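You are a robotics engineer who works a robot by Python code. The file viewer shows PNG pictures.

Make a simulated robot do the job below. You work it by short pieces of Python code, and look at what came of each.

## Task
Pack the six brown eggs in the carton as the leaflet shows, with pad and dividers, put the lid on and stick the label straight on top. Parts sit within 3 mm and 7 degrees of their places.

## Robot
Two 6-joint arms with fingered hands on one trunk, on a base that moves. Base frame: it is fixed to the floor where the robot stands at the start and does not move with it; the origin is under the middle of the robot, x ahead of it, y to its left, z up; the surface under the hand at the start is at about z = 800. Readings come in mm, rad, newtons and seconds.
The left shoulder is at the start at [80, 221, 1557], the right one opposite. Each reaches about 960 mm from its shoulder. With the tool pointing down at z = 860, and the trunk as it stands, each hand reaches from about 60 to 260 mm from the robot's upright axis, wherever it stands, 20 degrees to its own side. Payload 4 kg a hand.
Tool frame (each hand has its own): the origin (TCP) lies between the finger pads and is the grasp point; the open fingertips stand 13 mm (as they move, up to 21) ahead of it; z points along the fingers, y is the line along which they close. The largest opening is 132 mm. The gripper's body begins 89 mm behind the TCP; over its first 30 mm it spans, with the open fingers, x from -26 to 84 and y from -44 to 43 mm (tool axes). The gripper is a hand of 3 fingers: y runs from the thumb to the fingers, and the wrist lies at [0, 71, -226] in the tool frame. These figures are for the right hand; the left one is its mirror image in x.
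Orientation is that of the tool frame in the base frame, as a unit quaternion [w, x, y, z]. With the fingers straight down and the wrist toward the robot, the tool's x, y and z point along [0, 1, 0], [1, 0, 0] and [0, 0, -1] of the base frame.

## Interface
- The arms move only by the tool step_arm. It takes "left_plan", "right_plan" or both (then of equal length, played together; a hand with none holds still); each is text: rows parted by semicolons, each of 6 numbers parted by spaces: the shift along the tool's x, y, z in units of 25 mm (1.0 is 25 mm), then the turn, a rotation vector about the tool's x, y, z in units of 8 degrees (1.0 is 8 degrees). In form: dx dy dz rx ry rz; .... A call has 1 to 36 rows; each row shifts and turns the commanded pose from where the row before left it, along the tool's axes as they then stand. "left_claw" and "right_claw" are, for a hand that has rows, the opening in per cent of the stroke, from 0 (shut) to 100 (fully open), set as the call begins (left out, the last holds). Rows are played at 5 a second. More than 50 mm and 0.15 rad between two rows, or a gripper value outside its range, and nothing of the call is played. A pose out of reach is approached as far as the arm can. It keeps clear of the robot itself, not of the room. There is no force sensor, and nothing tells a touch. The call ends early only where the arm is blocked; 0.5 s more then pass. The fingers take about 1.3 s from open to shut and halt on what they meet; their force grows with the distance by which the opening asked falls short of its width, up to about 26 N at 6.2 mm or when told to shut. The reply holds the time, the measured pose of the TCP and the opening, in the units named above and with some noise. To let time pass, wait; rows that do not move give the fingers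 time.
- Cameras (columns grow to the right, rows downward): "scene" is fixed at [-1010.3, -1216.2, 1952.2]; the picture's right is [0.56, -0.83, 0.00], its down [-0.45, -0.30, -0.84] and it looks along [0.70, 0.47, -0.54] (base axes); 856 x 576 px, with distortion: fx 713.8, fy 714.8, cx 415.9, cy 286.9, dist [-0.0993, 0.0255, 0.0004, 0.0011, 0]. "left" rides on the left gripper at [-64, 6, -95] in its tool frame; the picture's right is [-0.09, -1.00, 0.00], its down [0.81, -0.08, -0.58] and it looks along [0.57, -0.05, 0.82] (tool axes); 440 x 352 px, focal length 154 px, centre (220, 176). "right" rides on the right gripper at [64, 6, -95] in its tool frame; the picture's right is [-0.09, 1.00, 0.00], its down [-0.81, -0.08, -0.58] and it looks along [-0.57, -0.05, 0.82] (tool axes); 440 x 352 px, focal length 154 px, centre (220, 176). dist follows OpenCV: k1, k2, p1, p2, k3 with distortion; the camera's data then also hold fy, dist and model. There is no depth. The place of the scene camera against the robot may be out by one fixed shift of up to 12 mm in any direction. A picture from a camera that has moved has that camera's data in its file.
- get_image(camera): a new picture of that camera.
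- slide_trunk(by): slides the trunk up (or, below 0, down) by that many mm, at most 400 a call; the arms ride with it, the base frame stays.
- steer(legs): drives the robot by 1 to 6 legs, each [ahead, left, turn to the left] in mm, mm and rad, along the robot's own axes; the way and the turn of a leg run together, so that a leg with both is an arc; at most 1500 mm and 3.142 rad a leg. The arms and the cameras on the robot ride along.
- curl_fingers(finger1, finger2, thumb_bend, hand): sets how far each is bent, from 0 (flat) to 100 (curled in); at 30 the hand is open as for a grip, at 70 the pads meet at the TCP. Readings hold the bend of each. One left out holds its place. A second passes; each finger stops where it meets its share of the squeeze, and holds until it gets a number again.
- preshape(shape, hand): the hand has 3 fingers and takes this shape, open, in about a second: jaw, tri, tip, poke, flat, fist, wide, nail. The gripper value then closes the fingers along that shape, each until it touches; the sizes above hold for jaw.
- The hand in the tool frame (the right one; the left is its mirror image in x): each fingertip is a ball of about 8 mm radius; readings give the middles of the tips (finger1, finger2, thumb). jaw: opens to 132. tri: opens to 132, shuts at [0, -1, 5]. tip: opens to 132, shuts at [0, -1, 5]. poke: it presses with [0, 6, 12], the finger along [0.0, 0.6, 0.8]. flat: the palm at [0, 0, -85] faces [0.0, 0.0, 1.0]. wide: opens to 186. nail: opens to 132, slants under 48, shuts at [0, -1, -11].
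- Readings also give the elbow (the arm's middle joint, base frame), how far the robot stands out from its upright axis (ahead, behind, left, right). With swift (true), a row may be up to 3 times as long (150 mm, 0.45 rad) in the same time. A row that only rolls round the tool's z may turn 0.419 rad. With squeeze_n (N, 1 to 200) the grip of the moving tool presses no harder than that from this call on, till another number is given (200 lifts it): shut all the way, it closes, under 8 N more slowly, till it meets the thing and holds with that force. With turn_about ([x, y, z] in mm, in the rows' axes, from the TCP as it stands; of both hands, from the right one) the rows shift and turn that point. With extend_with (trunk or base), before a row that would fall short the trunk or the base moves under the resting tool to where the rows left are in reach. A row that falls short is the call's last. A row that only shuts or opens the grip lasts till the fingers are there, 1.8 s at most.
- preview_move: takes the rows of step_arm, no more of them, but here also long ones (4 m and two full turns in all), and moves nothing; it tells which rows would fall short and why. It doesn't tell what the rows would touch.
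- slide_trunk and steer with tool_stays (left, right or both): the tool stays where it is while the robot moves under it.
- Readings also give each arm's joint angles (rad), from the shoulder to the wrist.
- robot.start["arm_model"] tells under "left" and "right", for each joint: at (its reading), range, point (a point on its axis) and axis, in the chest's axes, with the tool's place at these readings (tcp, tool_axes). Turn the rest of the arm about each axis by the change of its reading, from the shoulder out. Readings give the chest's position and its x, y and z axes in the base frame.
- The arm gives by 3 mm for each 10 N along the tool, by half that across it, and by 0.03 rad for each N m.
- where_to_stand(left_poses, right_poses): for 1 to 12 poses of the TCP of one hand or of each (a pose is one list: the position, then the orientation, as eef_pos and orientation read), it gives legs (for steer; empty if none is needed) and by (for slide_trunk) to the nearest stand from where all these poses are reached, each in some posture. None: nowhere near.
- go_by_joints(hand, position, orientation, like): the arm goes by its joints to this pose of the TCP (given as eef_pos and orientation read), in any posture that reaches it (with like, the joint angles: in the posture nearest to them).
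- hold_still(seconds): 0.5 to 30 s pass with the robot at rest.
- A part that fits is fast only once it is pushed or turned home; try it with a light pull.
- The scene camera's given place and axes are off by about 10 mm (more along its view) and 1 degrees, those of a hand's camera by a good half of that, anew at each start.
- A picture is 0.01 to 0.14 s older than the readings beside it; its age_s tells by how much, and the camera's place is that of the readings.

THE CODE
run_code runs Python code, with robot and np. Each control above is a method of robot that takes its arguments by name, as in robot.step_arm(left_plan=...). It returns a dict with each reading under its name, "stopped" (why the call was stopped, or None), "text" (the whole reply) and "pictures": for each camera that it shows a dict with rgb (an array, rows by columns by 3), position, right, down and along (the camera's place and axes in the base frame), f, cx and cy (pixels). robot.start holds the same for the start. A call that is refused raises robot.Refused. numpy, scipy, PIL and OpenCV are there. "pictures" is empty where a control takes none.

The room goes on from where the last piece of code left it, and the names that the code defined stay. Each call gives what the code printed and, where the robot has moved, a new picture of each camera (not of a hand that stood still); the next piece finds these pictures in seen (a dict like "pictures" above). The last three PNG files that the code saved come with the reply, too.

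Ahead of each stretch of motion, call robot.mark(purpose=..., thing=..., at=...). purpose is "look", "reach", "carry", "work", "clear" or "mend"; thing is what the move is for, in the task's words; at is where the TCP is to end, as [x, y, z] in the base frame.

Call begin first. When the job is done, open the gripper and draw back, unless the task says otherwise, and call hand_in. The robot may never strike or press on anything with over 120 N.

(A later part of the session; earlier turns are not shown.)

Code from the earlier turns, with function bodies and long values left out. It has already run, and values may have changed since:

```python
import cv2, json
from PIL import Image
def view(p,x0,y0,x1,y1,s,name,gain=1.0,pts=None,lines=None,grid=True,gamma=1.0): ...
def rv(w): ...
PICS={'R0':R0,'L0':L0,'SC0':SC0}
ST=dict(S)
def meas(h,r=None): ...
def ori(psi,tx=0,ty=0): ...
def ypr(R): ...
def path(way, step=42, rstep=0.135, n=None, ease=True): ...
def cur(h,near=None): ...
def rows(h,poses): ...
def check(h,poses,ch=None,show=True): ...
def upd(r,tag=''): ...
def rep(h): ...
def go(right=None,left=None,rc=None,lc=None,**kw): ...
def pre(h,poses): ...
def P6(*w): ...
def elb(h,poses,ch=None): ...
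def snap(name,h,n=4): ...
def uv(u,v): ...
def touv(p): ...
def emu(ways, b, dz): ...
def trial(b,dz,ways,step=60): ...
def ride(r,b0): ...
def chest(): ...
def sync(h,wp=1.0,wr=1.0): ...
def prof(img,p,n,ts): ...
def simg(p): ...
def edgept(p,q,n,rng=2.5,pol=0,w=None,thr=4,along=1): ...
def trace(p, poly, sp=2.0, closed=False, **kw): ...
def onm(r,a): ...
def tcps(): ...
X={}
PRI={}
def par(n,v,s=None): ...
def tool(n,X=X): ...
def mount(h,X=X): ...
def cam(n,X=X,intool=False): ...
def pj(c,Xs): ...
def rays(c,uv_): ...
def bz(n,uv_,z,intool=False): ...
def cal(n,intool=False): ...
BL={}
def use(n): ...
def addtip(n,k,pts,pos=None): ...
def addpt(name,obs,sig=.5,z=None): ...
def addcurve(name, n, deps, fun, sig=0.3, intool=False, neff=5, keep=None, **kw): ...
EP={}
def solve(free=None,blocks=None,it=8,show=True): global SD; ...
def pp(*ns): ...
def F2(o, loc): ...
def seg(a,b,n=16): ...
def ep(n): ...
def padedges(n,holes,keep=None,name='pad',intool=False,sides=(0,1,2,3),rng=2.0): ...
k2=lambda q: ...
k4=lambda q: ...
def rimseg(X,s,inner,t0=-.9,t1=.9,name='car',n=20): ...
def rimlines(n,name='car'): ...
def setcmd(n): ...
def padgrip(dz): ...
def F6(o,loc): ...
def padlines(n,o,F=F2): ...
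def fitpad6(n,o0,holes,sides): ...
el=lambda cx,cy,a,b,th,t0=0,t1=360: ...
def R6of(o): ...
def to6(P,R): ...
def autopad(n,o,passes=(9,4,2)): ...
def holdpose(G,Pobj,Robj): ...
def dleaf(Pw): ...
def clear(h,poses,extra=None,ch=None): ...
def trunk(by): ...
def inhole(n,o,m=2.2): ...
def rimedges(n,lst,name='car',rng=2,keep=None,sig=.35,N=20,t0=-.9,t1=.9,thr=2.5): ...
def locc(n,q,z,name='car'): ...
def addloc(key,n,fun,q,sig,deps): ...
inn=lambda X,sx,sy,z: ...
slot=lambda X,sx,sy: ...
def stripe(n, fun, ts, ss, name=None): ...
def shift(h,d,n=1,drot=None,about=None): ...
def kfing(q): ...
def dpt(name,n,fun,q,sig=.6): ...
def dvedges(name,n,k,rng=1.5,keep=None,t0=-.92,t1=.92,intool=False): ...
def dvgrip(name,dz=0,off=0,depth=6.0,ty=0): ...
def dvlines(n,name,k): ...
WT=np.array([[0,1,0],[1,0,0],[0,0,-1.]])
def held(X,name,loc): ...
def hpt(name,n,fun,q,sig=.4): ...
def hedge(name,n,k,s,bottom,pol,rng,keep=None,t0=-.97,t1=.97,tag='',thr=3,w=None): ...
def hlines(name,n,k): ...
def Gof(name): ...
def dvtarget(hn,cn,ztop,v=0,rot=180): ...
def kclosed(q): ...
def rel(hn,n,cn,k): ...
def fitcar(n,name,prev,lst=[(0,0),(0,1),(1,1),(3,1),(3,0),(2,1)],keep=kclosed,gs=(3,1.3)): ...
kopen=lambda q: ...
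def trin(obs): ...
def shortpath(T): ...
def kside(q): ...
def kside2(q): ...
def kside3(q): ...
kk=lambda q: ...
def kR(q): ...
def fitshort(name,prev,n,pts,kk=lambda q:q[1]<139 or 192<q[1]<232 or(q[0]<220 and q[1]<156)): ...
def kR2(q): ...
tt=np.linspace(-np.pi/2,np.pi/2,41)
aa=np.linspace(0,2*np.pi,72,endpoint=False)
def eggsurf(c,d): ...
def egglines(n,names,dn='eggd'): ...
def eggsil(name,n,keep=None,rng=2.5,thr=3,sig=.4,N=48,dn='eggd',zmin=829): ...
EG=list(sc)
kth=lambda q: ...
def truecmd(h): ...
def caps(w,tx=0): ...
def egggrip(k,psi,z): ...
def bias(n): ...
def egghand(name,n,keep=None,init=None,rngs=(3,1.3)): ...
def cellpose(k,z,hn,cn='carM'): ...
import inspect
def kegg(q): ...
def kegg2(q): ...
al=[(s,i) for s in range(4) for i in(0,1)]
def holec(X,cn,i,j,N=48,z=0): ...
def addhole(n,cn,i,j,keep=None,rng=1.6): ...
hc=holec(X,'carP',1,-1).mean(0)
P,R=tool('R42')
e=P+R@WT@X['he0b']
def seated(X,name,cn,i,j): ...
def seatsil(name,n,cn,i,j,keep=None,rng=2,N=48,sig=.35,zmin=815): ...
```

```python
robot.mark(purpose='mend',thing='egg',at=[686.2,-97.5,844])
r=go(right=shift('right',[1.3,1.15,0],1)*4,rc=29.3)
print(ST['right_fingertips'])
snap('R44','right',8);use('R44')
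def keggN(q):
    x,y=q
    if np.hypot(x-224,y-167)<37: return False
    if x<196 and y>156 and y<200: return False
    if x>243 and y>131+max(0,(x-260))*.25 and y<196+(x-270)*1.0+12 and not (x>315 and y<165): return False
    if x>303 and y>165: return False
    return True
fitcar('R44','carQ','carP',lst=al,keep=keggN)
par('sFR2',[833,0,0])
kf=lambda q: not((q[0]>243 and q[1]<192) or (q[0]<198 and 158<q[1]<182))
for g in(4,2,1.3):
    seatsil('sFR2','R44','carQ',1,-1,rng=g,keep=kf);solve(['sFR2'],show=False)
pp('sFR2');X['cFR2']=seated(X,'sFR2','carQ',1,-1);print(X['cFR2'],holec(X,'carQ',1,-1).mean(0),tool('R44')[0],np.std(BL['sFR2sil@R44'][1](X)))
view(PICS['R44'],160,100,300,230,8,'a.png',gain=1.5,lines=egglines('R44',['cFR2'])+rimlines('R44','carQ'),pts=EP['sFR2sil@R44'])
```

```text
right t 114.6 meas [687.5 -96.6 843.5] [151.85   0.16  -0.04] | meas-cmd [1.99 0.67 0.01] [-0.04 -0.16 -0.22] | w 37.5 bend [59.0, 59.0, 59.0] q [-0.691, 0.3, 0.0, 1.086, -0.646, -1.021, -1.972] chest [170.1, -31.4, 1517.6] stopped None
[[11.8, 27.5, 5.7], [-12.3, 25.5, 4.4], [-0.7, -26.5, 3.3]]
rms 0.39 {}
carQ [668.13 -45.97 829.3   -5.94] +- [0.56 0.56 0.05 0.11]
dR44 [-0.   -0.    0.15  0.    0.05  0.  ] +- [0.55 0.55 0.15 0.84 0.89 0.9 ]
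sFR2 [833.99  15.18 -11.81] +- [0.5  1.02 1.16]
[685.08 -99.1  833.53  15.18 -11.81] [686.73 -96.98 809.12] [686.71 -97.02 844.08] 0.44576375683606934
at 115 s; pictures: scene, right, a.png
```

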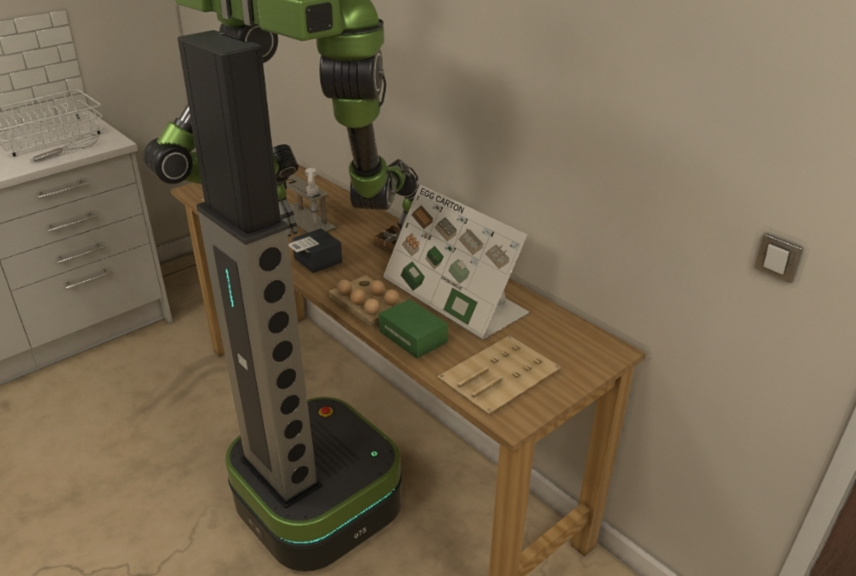

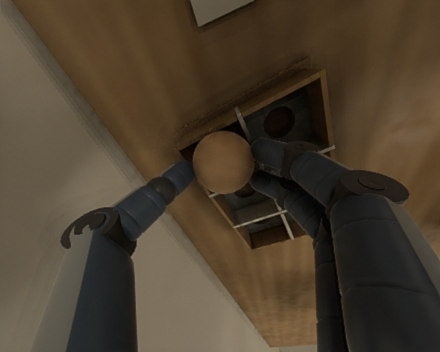

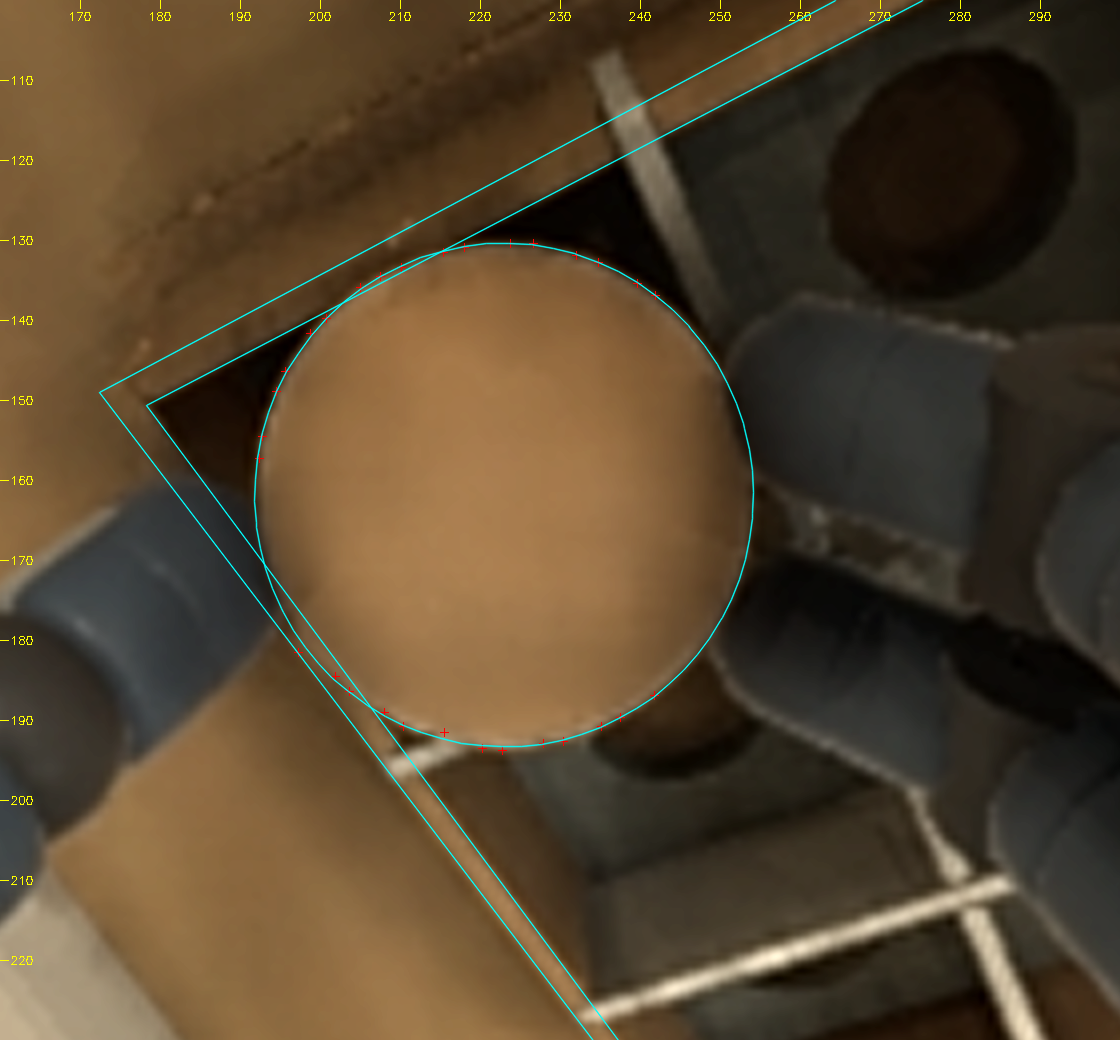

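```python
print([k for k in PICS if k[0]=='R'][-10:])
ims=[]
for n in ['R38','R39','R40','R41','R42','R43','R44']:
    if n not in PICS: continue
    im=PICS[n]['rgb'].astype(np.float32);M=np.array([[5,0,-5*185],[0,5,-5*122]],float)
    a=cv2.warpAffine(im,M,(400,430),flags=cv2.INTER_CUBIC);g=a.mean(2);hp=(cv2.GaussianBlur(g,(0,0),4)/cv2.GaussianBlur(g,(0,0),18)-1)
    b=np.clip(128+hp*3000,0,255);t=np.vstack([np.clip(a*1.5,0,255),np.dstack([b]*3)]).astype(np.uint8).copy();cv2.putText(t,n,(5,20),0,.7,(255,255,0),2);ims.append(t)
Image.fromarray(np.hstack(ims[:4])).save('a.png');Image.fromarray(np.hstack(ims[3:])).save('b.png')
```

```text
['R35', 'R36', 'R37', 'R38', 'R39', 'R40', 'R41', 'R42', 'R43', 'R44']
at 115 s; pictures: a.png, b.png
```

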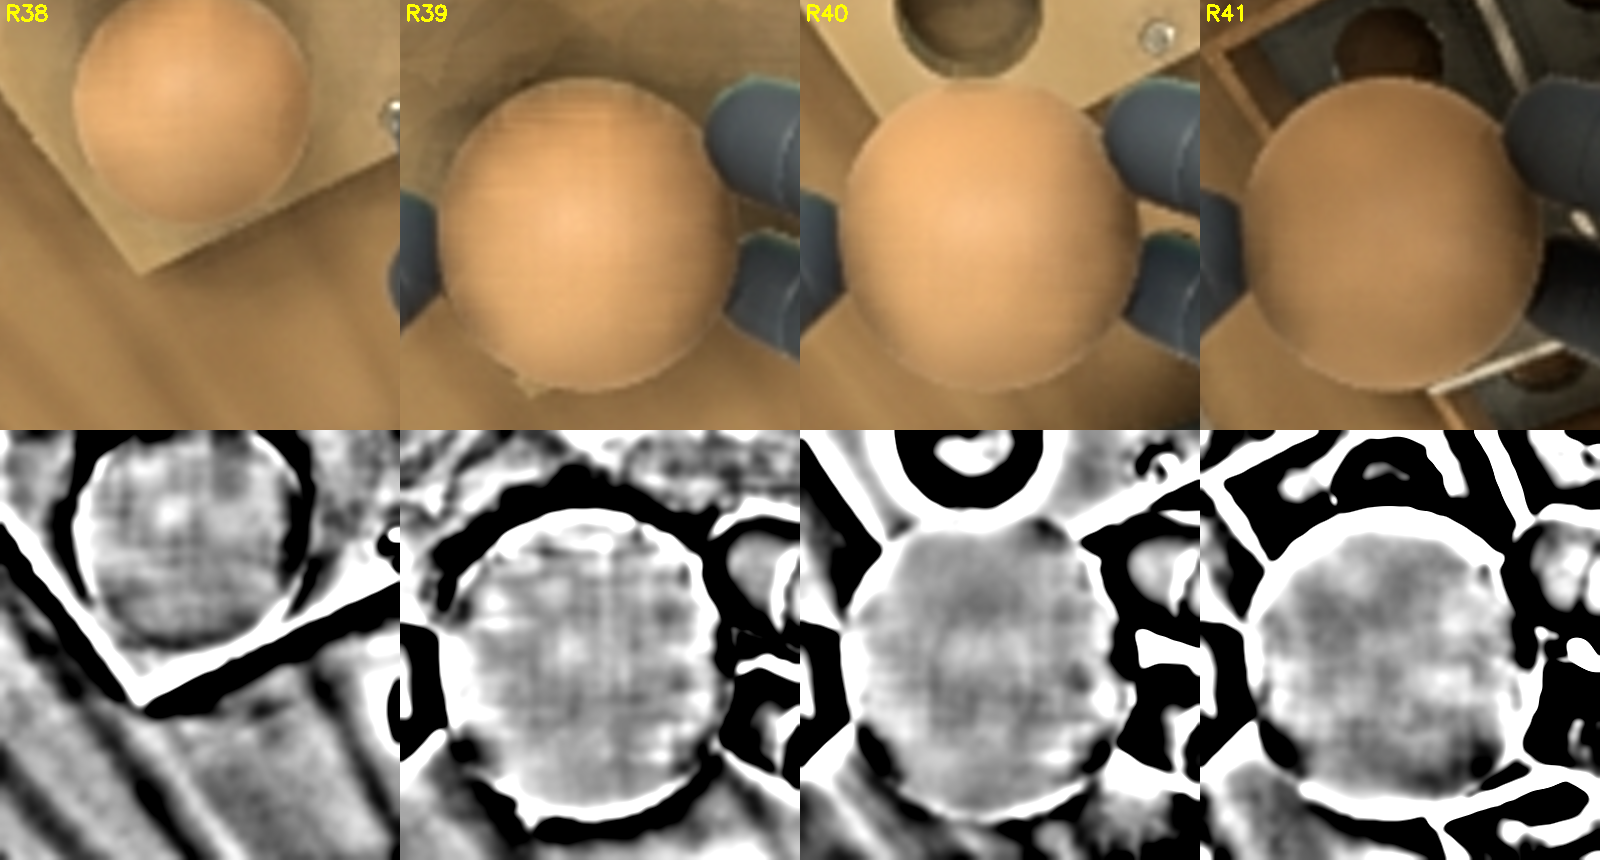

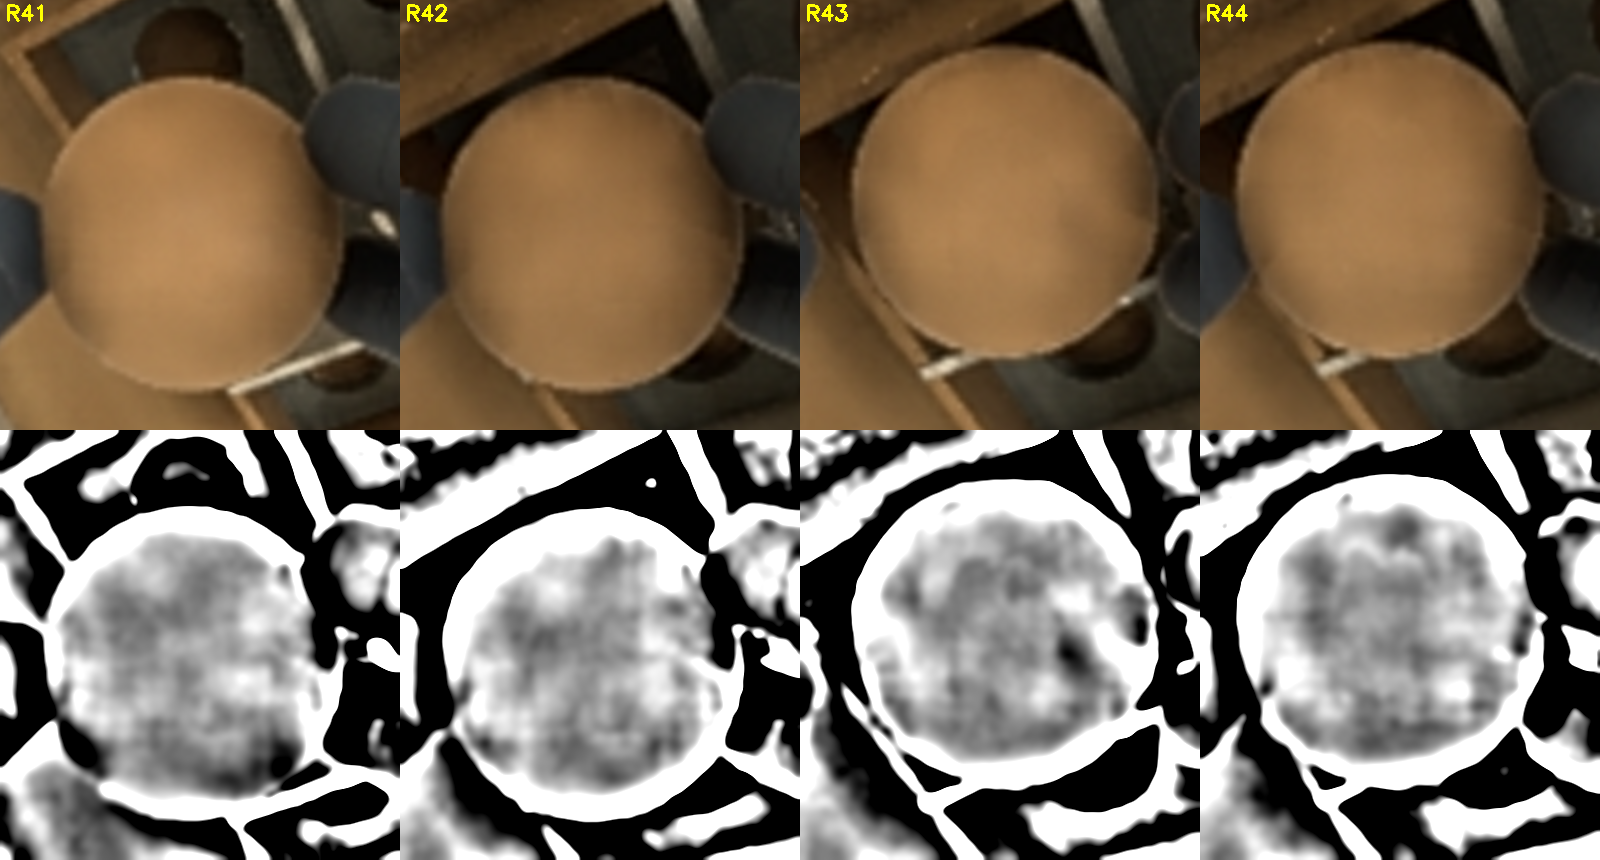

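```python
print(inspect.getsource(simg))
def sil5(n,init,keep,dn='eggd',N=96,show=True,pri=30):
    nm='t5'+n;par(nm,init,[10,10,10,pri,pri]);p=PICS[n];c=cam(n,X,True);an=np.linspace(0,2*np.pi,N,endpoint=False);nn=np.c_[np.cos(an),np.sin(an)]
    surf=lambda X:eggsurf(X[nm],X[dn])@WT.T
    for g in(4,2,1.2,1.2):
        q=pj(c,surf(X));I=(q@nn.T).argmax(0);E=[];J=[]
        for k,i in enumerate(I):
            if not keep(q[i]): continue
            e=edgept(p,q[i],nn[k],rng=g,thr=2.5,along=0)
            if e is not None: E.append(e);J.append(k)
        E=np.array(E);Nn=nn[J];EP[nm]=E
        BL[nm]=([nm,dn],lambda X,E=E,Nn=Nn:((pj(c,surf(X))@Nn.T).max(0)-(E*Nn).sum(1))/.4)
        solve([nm],show=False)
    res=BL[nm][1](X)*.4
    if show: print(n,X[nm],SD[nm],len(E),res.std().round(2))
    return E,res,np.degrees(an[J])
print(len(tt),len(aa))
kh=lambda q: not((q[0]>242 and 140<q[1]<162) or (q[0]>247 and 170<q[1]<189) or (q[0]<197 and 160<q[1]<180))
import matplotlib; matplotlib.use('Agg'); import matplotlib.pyplot as plt
fig,ax=plt.subplots(6,1,figsize=(10,12))
for a_,n in zip(ax,['R39','R40','R41','R42','R43','R44']):
    E,res,an=sil5(n,[0,-2,-10.5,0,0] if n<'R43' else [1.5,1.5,-10.5,0,0],kh if n!='R43' else (lambda q:True));a_.plot(an,res,'.');a_.set_title(n);a_.set_ylim(-1,1);a_.grid()
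fig.savefig('a.png')
```

```text
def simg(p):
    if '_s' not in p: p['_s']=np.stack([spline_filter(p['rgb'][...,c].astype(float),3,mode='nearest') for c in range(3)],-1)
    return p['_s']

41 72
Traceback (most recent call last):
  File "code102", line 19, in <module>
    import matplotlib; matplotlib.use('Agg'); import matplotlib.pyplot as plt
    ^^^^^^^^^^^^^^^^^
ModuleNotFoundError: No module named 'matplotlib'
at 115 s; pictures: none, as the robot has not moved
```

```python
def plotres(items,name='a.png',yl=1):
    im=np.full((160*len(items),1100,3),255,np.uint8)
    for k,(t,an,res) in enumerate(items):
        y0=160*k+80;cv2.line(im,(0,y0),(1100,y0),(0,0,0),1)
        for d in(-.5,.5): cv2.line(im,(0,int(y0-d*70/yl)),(1100,int(y0-d*70/yl)),(200,200,200),1)
        cv2.putText(im,t,(5,y0-55),0,.6,(0,0,255),1)
        for a,r_ in zip(an,res): cv2.circle(im,(int(10+a*3),int(y0-np.clip(r_/yl,-1.1,1.1)*70)),3,(255,0,0),-1)
    Image.fromarray(im).save(name)
it=[]
for n in ['R39','R40','R41','R42','R43','R44']:
    E,res,an=sil5(n,[0,-2,-10.5,0,0] if n<'R43' else [1.5,1.5,-10.5,0,0],kh if n!='R43' else (lambda q:True));it.append((n,an,res))
plotres(it)
```

```text
R39 [ -0.29  -1.85 -10.05  -7.95   3.  ] [0.1  0.13 0.3  1.98 1.6 ] 68 0.18
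R40 [ -0.12  -2.08 -10.74  -1.87   1.31] [0.1  0.17 0.34 1.99 1.5 ] 63 0.38
R41 [ 0.11 -1.87 -9.88 -1.38 11.33] [0.08 0.16 0.31 1.69 1.41] 63 0.56
R42 [  0.15  -1.81 -10.02  -6.52   3.77] [0.1  0.13 0.29 1.79 1.53] 68 0.15
R43 [  2.14   1.72 -11.92 -11.61   8.  ] [0.09 0.09 0.2  1.52 1.62] 96 0.38
R44 [  0.51   2.68 -10.96 -13.54   1.76] [0.14 0.09 0.29 2.19 2.41] 68 0.39
at 115 s; pictures: a.png
```

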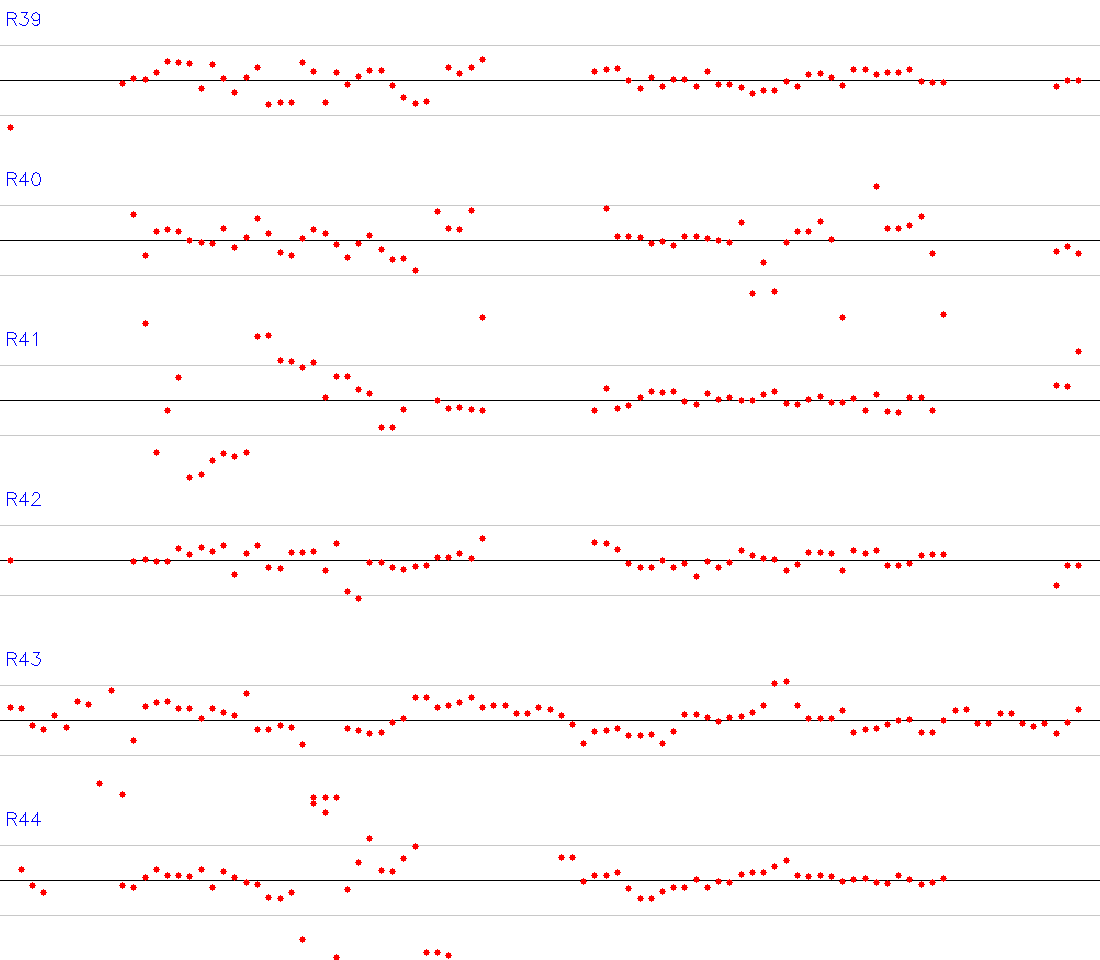

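```python
print([k for k in BL if 'sil@' in k], EG)
for n,f in(('R38','a.png'),('R39','b.png'),('R40','c.png')):
    view(PICS[n],120,0,400,210,4,f,gain=1.2,lines=None)
    print(n,tool(n)[0],ypr(tool(n)[1]),PICS[n]['tips'].tolist())
for k in EG: print(k,X[k])
```

```text
['eN0sil@SC0', 'eN0sil@R1', 'eN0sil@R0', 'eN1sil@SC0', 'eN1sil@R1', 'eN1sil@R0', 'eN2sil@SC0', 'eN2sil@R0', 'eF0sil@SC0', 'eF0sil@R1', 'eF0sil@R0', 'eF1sil@SC0', 'eF1sil@R1', 'eF1sil@R0', 'eF2sil@SC0', 'eF2sil@R1', 'eN0sil@L3', 'eF0sil@L3', 'eF1sil@L3', 'eF0sil@L4', 'eN0sil@L4', 'eF0sil@R38', 'eF1sil@R38', 'eN0sil@R38', 'eN1sil@R38', 'cFRsil@R43', 'sFRsil@R43', 'sFR2sil@R44'] ['eN0', 'eN1', 'eN2', 'eF0', 'eF1', 'eF2']
R38 [ 387.45 -112.45  883.67] [139.64   0.03  -0.1 ] [[12.1, 35.8, 5.3], [-12.4, 35.9, 5.2], [0.5, -36.1, 4.0]]
R39 [ 386.16 -114.52  845.7 ] [139.67  -0.01  -0.04] [[11.9, 24.1, 4.8], [-12.1, 25.6, 4.8], [-0.4, -27.1, 4.7]]
R40 [ 390.45 -105.68  914.41] [139.69   0.03  -0.15] [[11.5, 22.3, 5.5], [-12.1, 25.6, 4.8], [-0.4, -27.1, 4.7]]
eN0 [317.83 -93.47 835.44]
eN1 [ 300.61 -156.13  835.38]
eN2 [ 282.83 -219.24  835.36]
eF0 [ 385.62 -112.39  835.54]
eF1 [ 367.68 -175.27  835.47]
eF2 [ 350.19 -238.19  835.5 ]
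at 115 s; pictures: a.png, b.png, c.png
```

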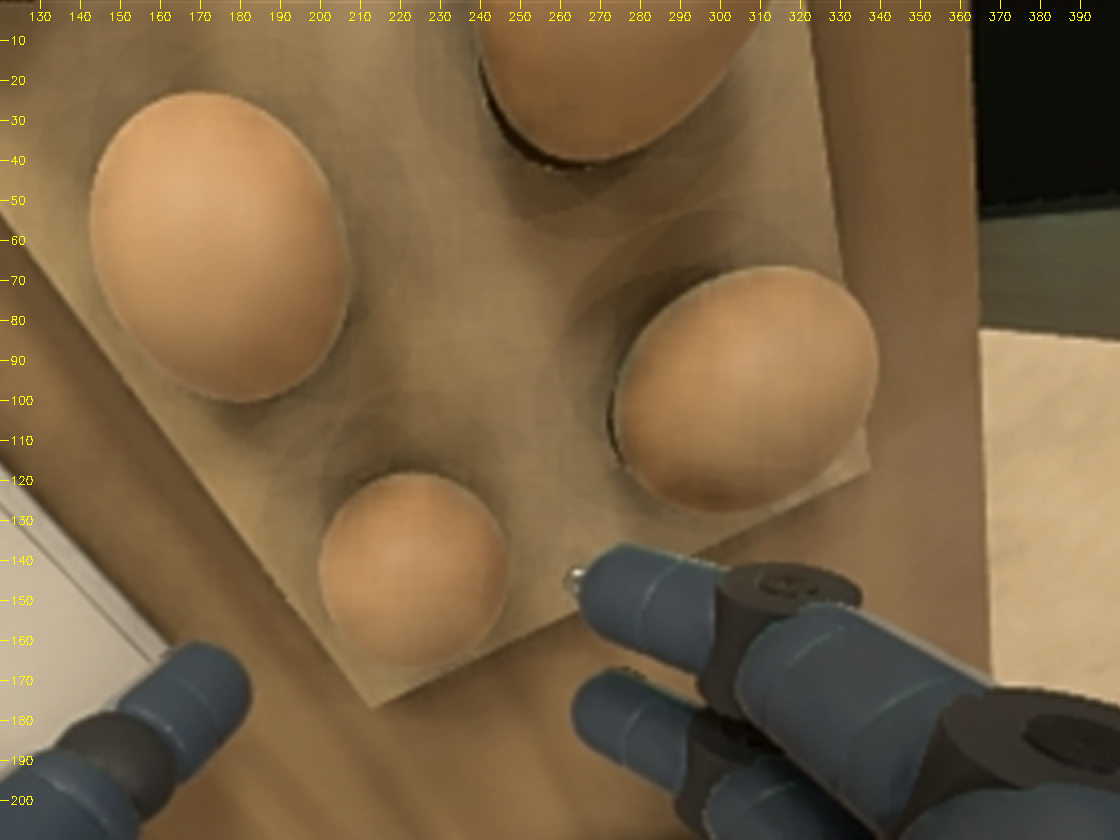

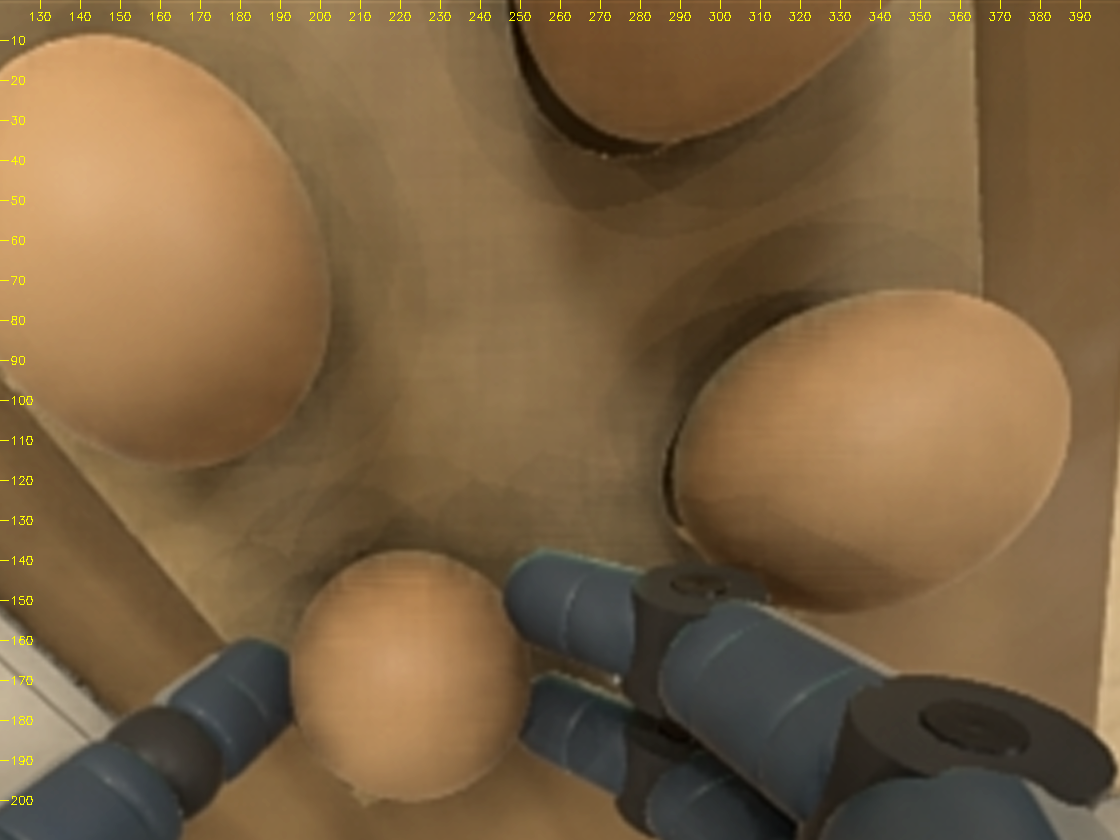

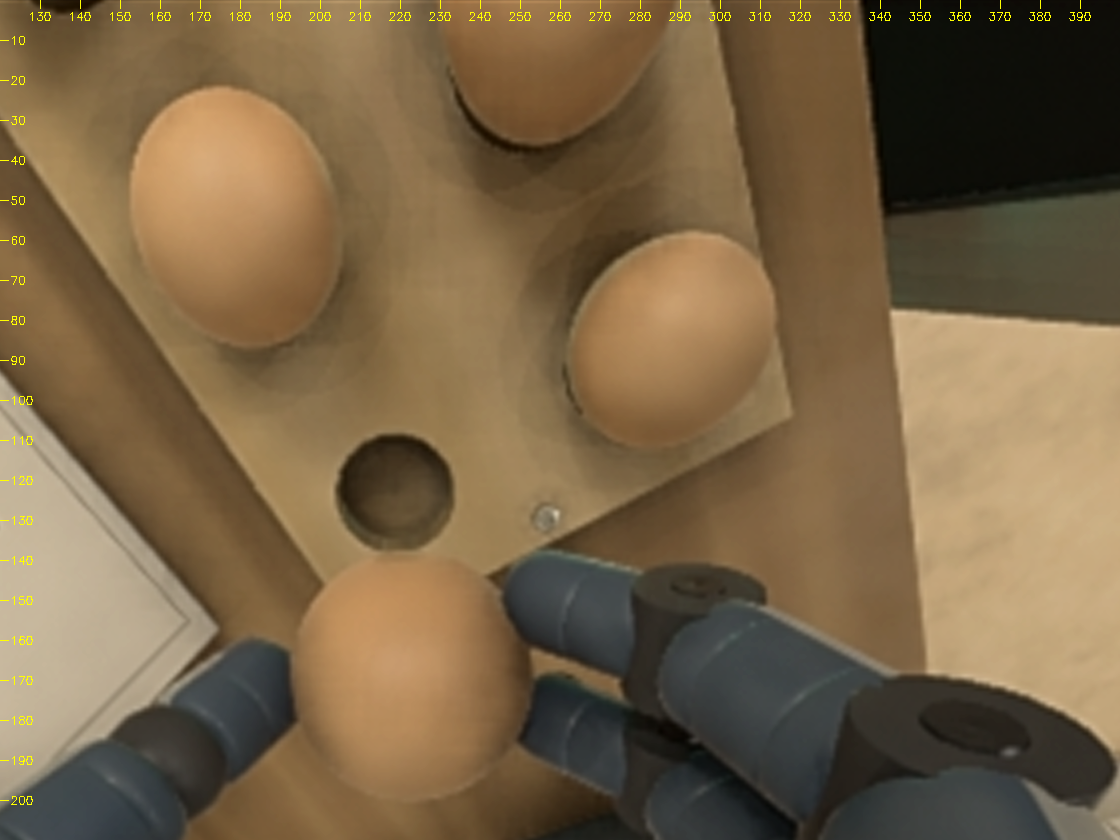

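```python
tt2=np.linspace(-np.pi/2,np.pi/2,61);aa2=np.linspace(0,2*np.pi,72,endpoint=False)
def eggS(c,d):
    # two half ellipsoids about the widest point, plus a taper term; c = widest point, tilt
    t=np.sin(tt2);r=d[0]*np.cos(tt2)*(1+d[3]*np.minimum(t,0)**2);z=np.where(t>0,d[1],d[2])*t
    S_=np.stack([r[:,None]*np.cos(aa2),r[:,None]*np.sin(aa2),z[:,None]+0*aa2],-1).reshape(-1,3)
    if len(c)>3: S_=S_@rv([np.radians(c[3]),np.radians(c[4]),0]).T
    return S_+c[:3]
par('eggD',[21,23.8,30,0],[2,3,5,.001])
def silS(name,n,keep=None,rng=2,thr=2.5,sig=.3,N=72,zmin=822,intool=False,neff=10):
    us=use(n);p=PICS[n];f=(lambda X:eggS(X[name],X['eggD'])@WT.T) if intool else (lambda X:eggS(X[name],X['eggD']))
    S3=f(X);q=pj(cam(n,X,intool),S3);an=np.linspace(0,2*np.pi,N,endpoint=False);nn=np.c_[np.cos(an),np.sin(an)]
    I=(q@nn.T).argmax(0);E=[];J=[];H,W=p['rgb'].shape[:2]
    for k,i in enumerate(I):
        if not(2<q[i,0]<W-3 and 2<q[i,1]<H-3) or (keep and not keep(q[i])) or (not intool and S3[i,2]<zmin): continue
        e=edgept(p,q[i],nn[k],rng=rng,thr=thr,along=0)
        if e is not None: E.append(e);J.append(k)
    key=name+'S@'+n
    if len(E)<3: BL.pop(key,None);EP.pop(key,None);return
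    E=np.array(E);Nn=nn[J];EP[key]=E;w=min(1,(neff/len(E))**.5)/sig;II=I[J]
    BL[key]=((us[:2] if intool else us)+[name,'eggD'],lambda X:((pj(cam(n,X,intool),f(X)[II])-E)*Nn).sum(1)*w)
    return np.degrees(an[J]),w
tr=[('eF0','R38'),('eF1','R38'),('eN0','R38'),('eN1','R38'),('eF1','R39'),('eN0','R39'),('eN1','R39'),('eF1','R40'),('eN0','R40'),('eN1','R40')]
for k in EG: par(k+'w',np.r_[X[k][:2],837.5,0,0],[5,5,5,8,8])
for g in(3.5,2,1.2,1.2):
    A={}
    for k,n in tr: A[k,n]=silS(k+'w',n,rng=g,keep=(lambda q:not(q[0]>280 and q[0]<330 and q[1]>138)) if n=='R39' else None)
    solve([k+'w' for k in EG]+['eggD','dR38','dR39','dR40'],blocks=lambda k:'S@' in k)
pp('eggD',*[k+'w' for k in('eF0','eF1','eN0','eN1')],'dR38','dR39','dR40')
plotres([(k+n,A[k,n][0],BL[k+'wS@'+n][1](X)/A[k,n][1]) for k,n in tr])
```

```text
rms 1.0 {'eN1wS@R40': 1.9}
rms 1.13 {'eF0wS@R38': 4.2}
rms 0.61 {}
rms 0.97 {'eF1wS@R39': 5.1}
eggD [20.95 25.48 30.53 -0.  ] +- [0.21 0.9  2.15 0.  ]
eF0w [ 386.48 -112.52  838.17   -2.14   -1.86] +- [0.55 0.57 1.54 2.8  2.78]
eF1w [ 368.48 -175.32  837.72   -0.18   -5.53] +- [0.38 0.4  1.34 2.06 1.97]
eN0w [318.76 -93.56 836.32   6.93 -10.35] +- [0.45 0.67 1.37 2.02 1.96]
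eN1w [ 301.52 -156.52  838.33    5.75   -0.67] +- [0.6  0.37 1.73 2.21 2.79]
dR38 [ 0.33  0.18 -0.43  0.01 -0.   -0.39] +- [0.32 0.32 0.34 0.89 0.89 0.75]
dR39 [ 0.15  0.21  0.14  0.05 -0.17  0.23] +- [0.32 0.32 0.45 0.89 0.89 0.74]
dR40 [-0.52 -0.39  0.28 -0.12  0.25  0.15] +- [0.32 0.33 0.47 0.89 0.89 0.78]
at 115 s; pictures: a.png
```

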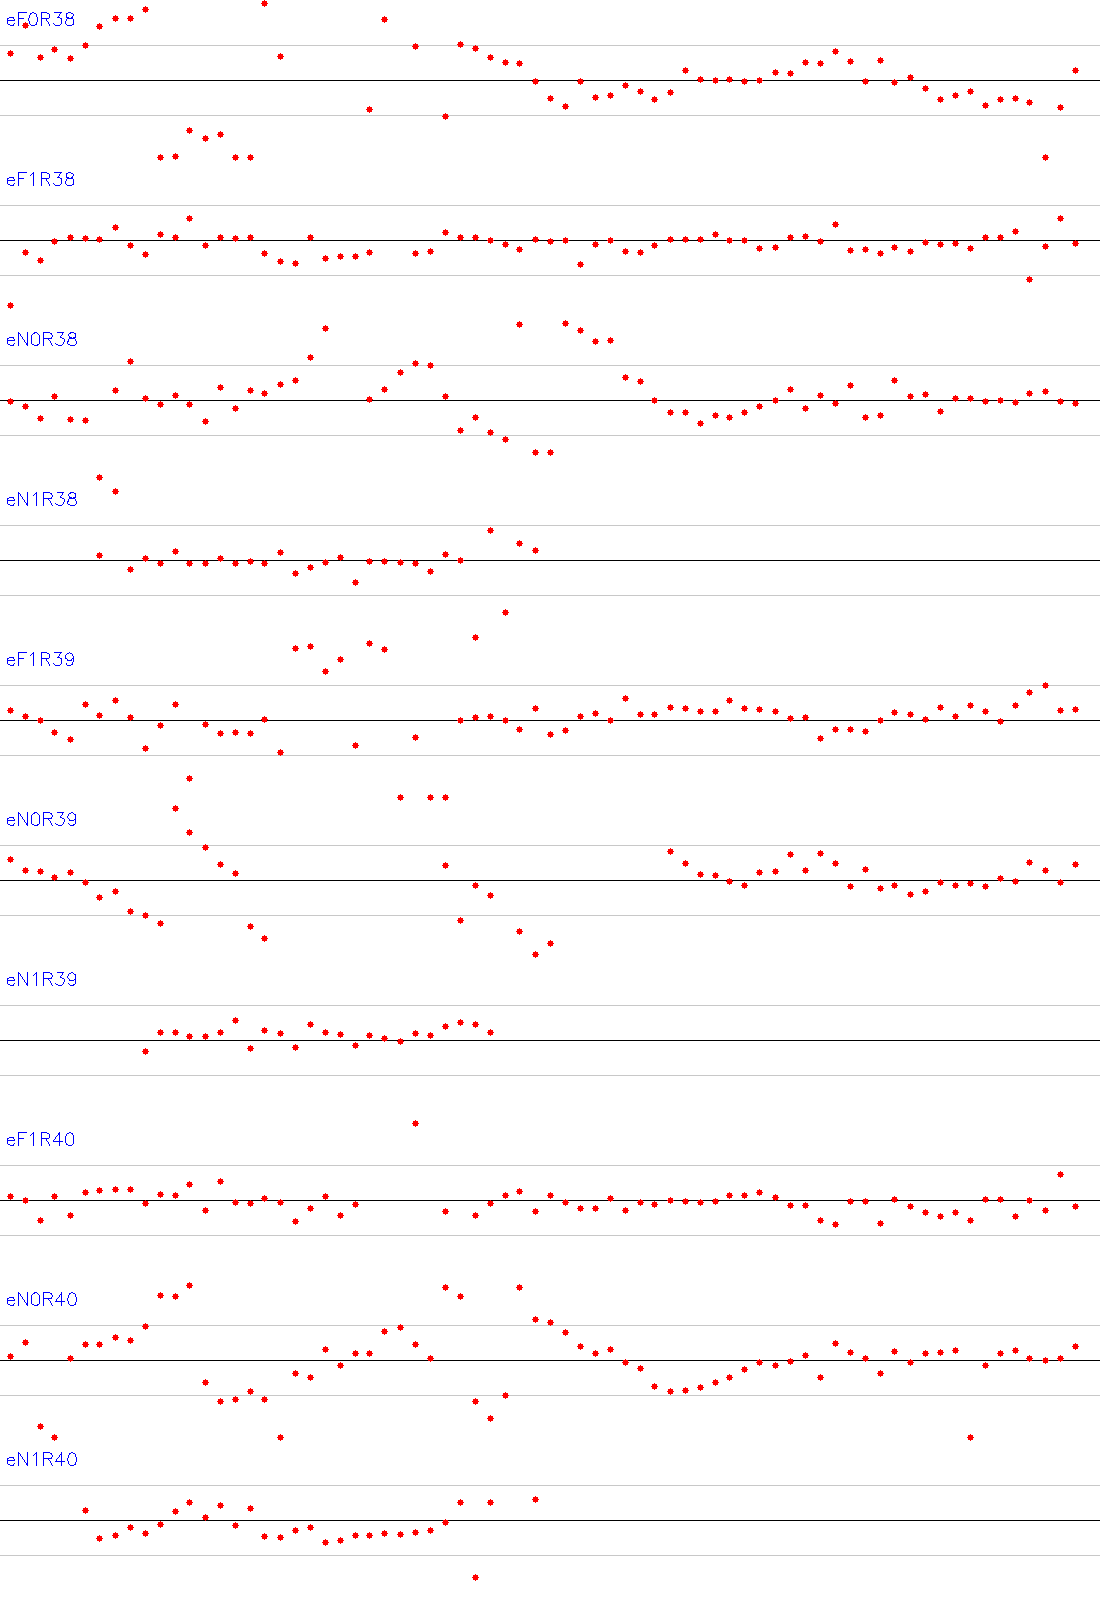

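```python
def silS(name,n,keep=None,rng=2,thr=4.5,sig=.3,N=72,zmin=822,intool=False,neff=10):
    us=use(n);p=PICS[n];f=(lambda X:eggS(X[name],X['eggD'])@WT.T) if intool else (lambda X:eggS(X[name],X['eggD']))
    S3=f(X);q=pj(cam(n,X,intool),S3);an=np.linspace(0,2*np.pi,N,endpoint=False);nn=np.c_[np.cos(an),np.sin(an)]
    I=(q@nn.T).argmax(0);E=[];J=[];H,W=p['rgb'].shape[:2]
    for k,i in enumerate(I):
        if not(2<q[i,0]<W-3 and 2<q[i,1]<H-3) or (keep and not keep(q[i])) or (not intool and S3[i,2]<zmin): continue
        e=edgept(p,q[i],nn[k],rng=rng,thr=thr,along=0,w=[.5,.4,.1],pol=-1)
        if e is not None: E.append(e);J.append(k)
    key=name+'S@'+n
    if len(E)<3: BL.pop(key,None);EP.pop(key,None);return np.array([]),1
    E=np.array(E);Nn=nn[J];EP[key]=E;w=min(1,(neff/len(E))**.5)/sig
    BL[key]=((us[:2] if intool else us)+[name,'eggD'],lambda X:((pj(cam(n,X,intool),f(X))@Nn.T).max(0)-(E*Nn).sum(1))*w)
    return np.degrees(an[J]),w
for k in EG: par(k+'w',np.r_[X[k][:2]+[.8,0],837.5,0,0],[5,5,5,.01,.01])
X['eggD'][:]=[21,24.5,30,0]
for g in(2.5,1.5,1.2):
    A={}
    for k,n in tr: A[k,n]=silS(k+'w',n,rng=g,keep=(lambda q:not(q[0]>280 and q[0]<330 and q[1]>138)) if n=='R39' else None)
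    solve([k+'w' for k in EG]+['eggD','dR38','dR39','dR40'],blocks=lambda k:'S@' in k)
pp('eggD',*[k+'w' for k in('eF0','eF1','eN0','eN1')],'dR38','dR39','dR40')
plotres([(k+n,A[k,n][0],BL[k+'wS@'+n][1](X)/A[k,n][1]) for k,n in tr])
D0=X['eggD'].copy()
for k in EG: PRI[k+'w'][1][3:]=8
solve([k+'w' for k in EG]+['eggD','dR38','dR39','dR40'],blocks=lambda k:'S@' in k)
pp('eggD',*[k+'w' for k in('eF0','eF1','eN0','eN1')])
```

```text
rms 0.65 {}
rms 0.58 {}
rms 0.59 {}
eggD [20.94 21.47 31.22  0.  ] +- [0.21 0.63 1.04 0.  ]
eF0w [ 386.02 -112.9   840.95   -0.     -0.  ] +- [0.52 0.53 1.42 0.01 0.01]
eF1w [ 368.45 -175.35  839.13    0.      0.  ] +- [0.38 0.4  1.3  0.01 0.01]
eN0w [319.1  -94.22 840.3    0.    -0.  ] +- [0.44 0.65 1.32 0.01 0.01]
eN1w [ 301.02 -156.11  835.84    0.      0.  ] +- [0.58 0.34 1.47 0.01 0.01]
dR38 [ 0.33  0.16 -0.49 -0.2  -0.09 -0.12] +- [0.32 0.32 0.35 0.89 0.89 0.75]
dR39 [ 0.13  0.24 -0.04  0.28 -0.12  0.4 ] +- [0.32 0.32 0.45 0.89 0.89 0.73]
dR40 [-0.45 -0.38  0.45 -0.21  0.32 -0.26] +- [0.32 0.33 0.47 0.89 0.89 0.77]
rms 0.5 {}
eggD [21.   22.78 29.54  0.  ] +- [0.21 0.84 1.6  0.  ]
eF0w [ 386.35 -112.41  839.67   -6.66   -0.82] +- [0.56 0.58 1.54 3.16 3.27]
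eF1w [ 368.48 -175.4   838.41   -0.51   -1.3 ] +- [0.38 0.4  1.32 3.04 3.15]
eN0w [318.77 -93.84 838.65   1.63  -5.15] +- [0.45 0.67 1.41 2.76 2.09]
eN1w [ 301.12 -156.67  839.41    8.01   -7.34] +- [0.62 0.39 1.77 1.81 3.23]
at 115 s; pictures: a.png
```

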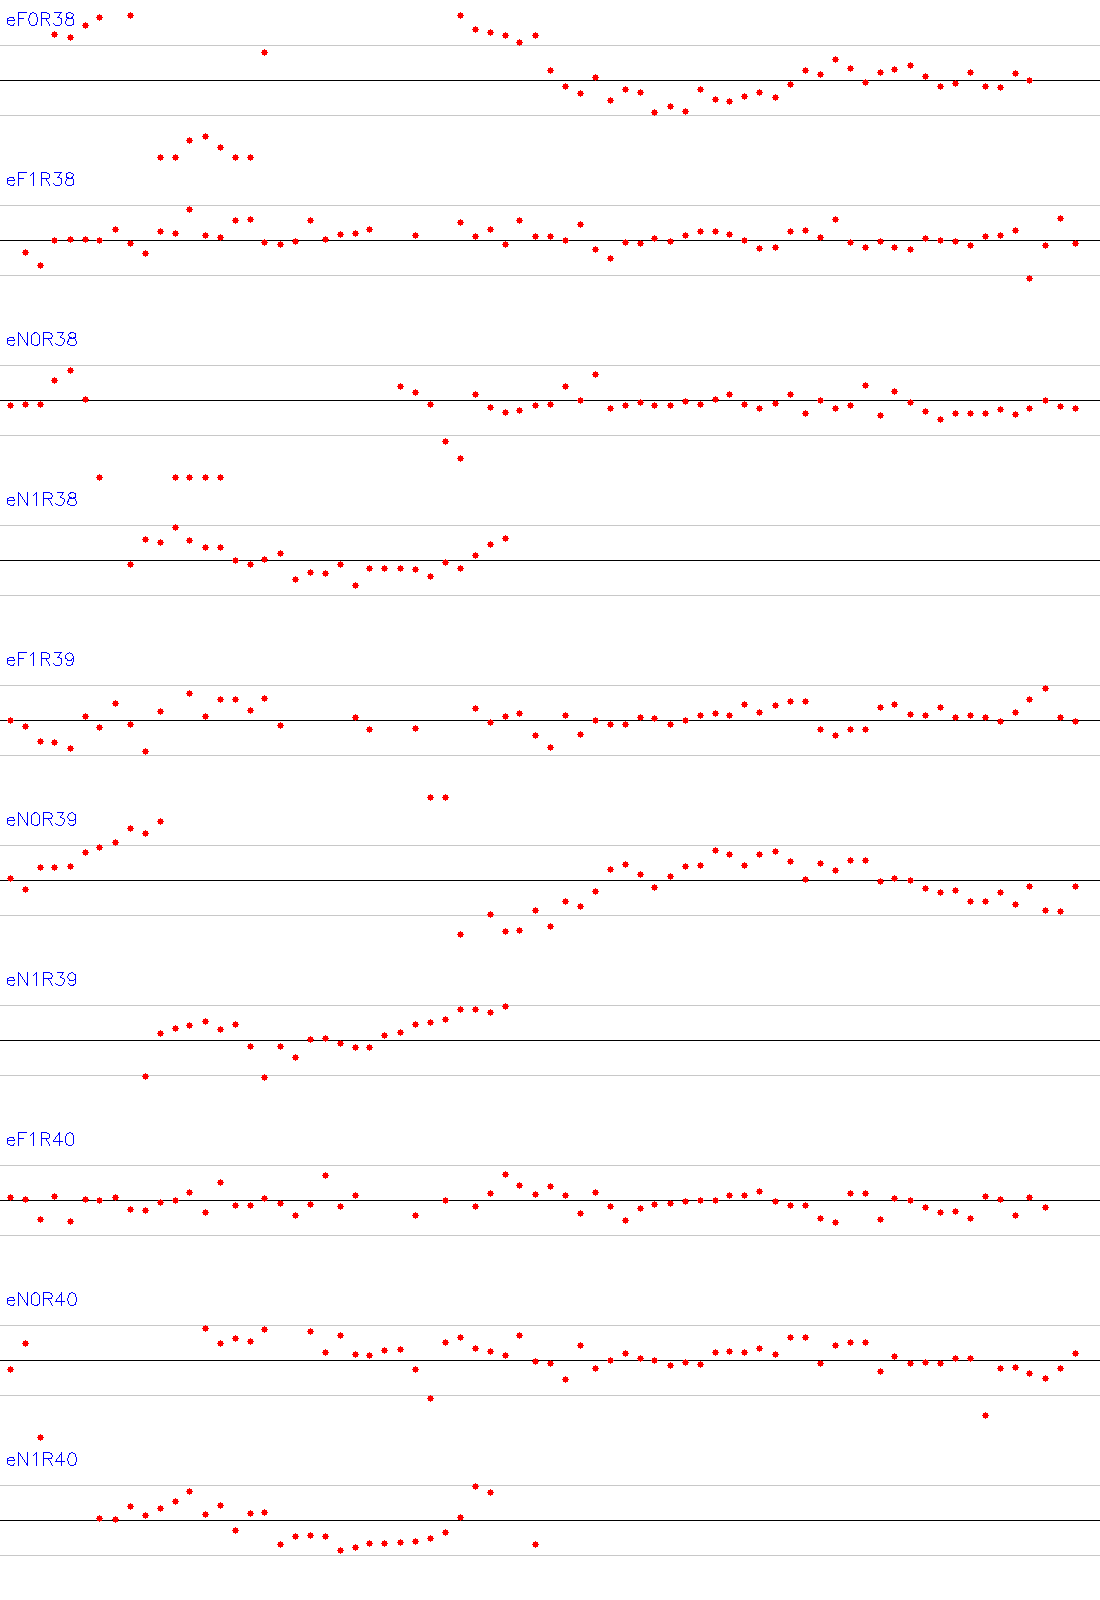

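```python
for k in EG: X[k+'w'][2:]=[839,0,0];PRI[k+'w'][1][3:]=.01
BL['eggzS@']=([k+'w' for k in EG],lambda X:(np.array([X[k+'w'][2] for k in EG])-np.mean([X[k+'w'][2] for k in EG]))/.15)
far=[tuple(k.replace('sil','').split('@')) for k in BL if 'sil@' in k and k[0]=='e' and 'R38' not in k]
X['eggD'][:]=[21,22.5,30,0]
for g in(1.8,1.2):
    for k,n in tr: silS(k+'w',n,rng=g,keep=(lambda q:not(q[0]>280 and q[0]<330 and q[1]>138)) if n=='R39' else ((lambda q:q[1]<150) if k=='eF0' else None))
    for k,n in far: silS(k+'w',n,rng=g,zmin=838,N=36,sig=.35,neff=5)
    solve([k+'w' for k in EG]+['eggD','dR38','dR39','dR40'],blocks=lambda k:'S@' in k)
pp('eggD',*[k+'w' for k in EG])
def held(n,init,keep,pri=30):
    nm='h'+n;par(nm,init,[10,10,10,pri,pri])
    for g in(3,1.5,1.2):
        a=silS(nm,n,keep=keep,rng=g,N=96,intool=True,neff=60,sig=.3);solve([nm],show=False)
    res=BL[nm+'S@'+n][1](X)/a[1];print(n,X[nm],SD[nm],len(res),res.std().round(2));return (n,a[0],res)
plotres([held(n,[0,-2,-7,0,0] if n<'R43' else [1.5,1.5,-7,0,0],kh if n!='R43' else None) for n in ['R39','R40','R41','R42','R43','R44']])
```

```text
rms 0.89 {'eN1wS@R39': 3.3, 'eF1wS@L3': 4.3}
rms 0.79 {'eN0wS@R38': 4.2, 'eN1wS@R0': 4.9}
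eggD [21.07 22.41 32.01  0.  ] +- [0.05 0.41 1.05 0.  ]
eN0w [317.95 -93.41 838.9    0.    -0.  ] +- [0.12 0.13 0.36 0.01 0.01]
eN1w [ 300.77 -156.28  838.77    0.     -0.  ] +- [0.15 0.14 0.37 0.01 0.01]
eN2w [ 282.52 -218.17  838.73    0.      0.  ] +- [0.53 0.48 0.37 0.01 0.01]
eF0w [ 385.83 -112.32  838.86    0.     -0.  ] +- [0.13 0.13 0.34 0.01 0.01]
eF1w [ 367.84 -175.29  838.67   -0.     -0.  ] +- [0.12 0.15 0.35 0.01 0.01]
eF2w [ 350.23 -238.13  838.81   -0.     -0.  ] +- [0.31 0.42 0.37 0.01 0.01]
R39 [-0.17 -1.66 -7.24 -7.64  3.38] [0.05 0.19 0.23 1.25 1.18] 62 0.18
R40 [  0.56  -0.54  -5.93  -5.63 -22.97] [0.09 0.17 0.22 1.4  1.72] 43 0.48
R41 [ 0.27 -1.48 -7.01 -8.48  2.4 ] [0.06 0.19 0.23 1.34 1.31] 58 0.72
R42 [ 0.35 -1.55 -7.01 -7.49  4.19] [0.05 0.18 0.22 1.17 1.21] 66 0.19
R43 [  2.58   2.08  -9.37 -11.34  11.25] [0.04 0.11 0.16 1.37 1.65] 96 0.43
R44 [  0.61   3.26  -8.26 -12.94   2.12] [0.05 0.11 0.17 1.65 2.75] 68 0.4
at 115 s; pictures: a.png
```

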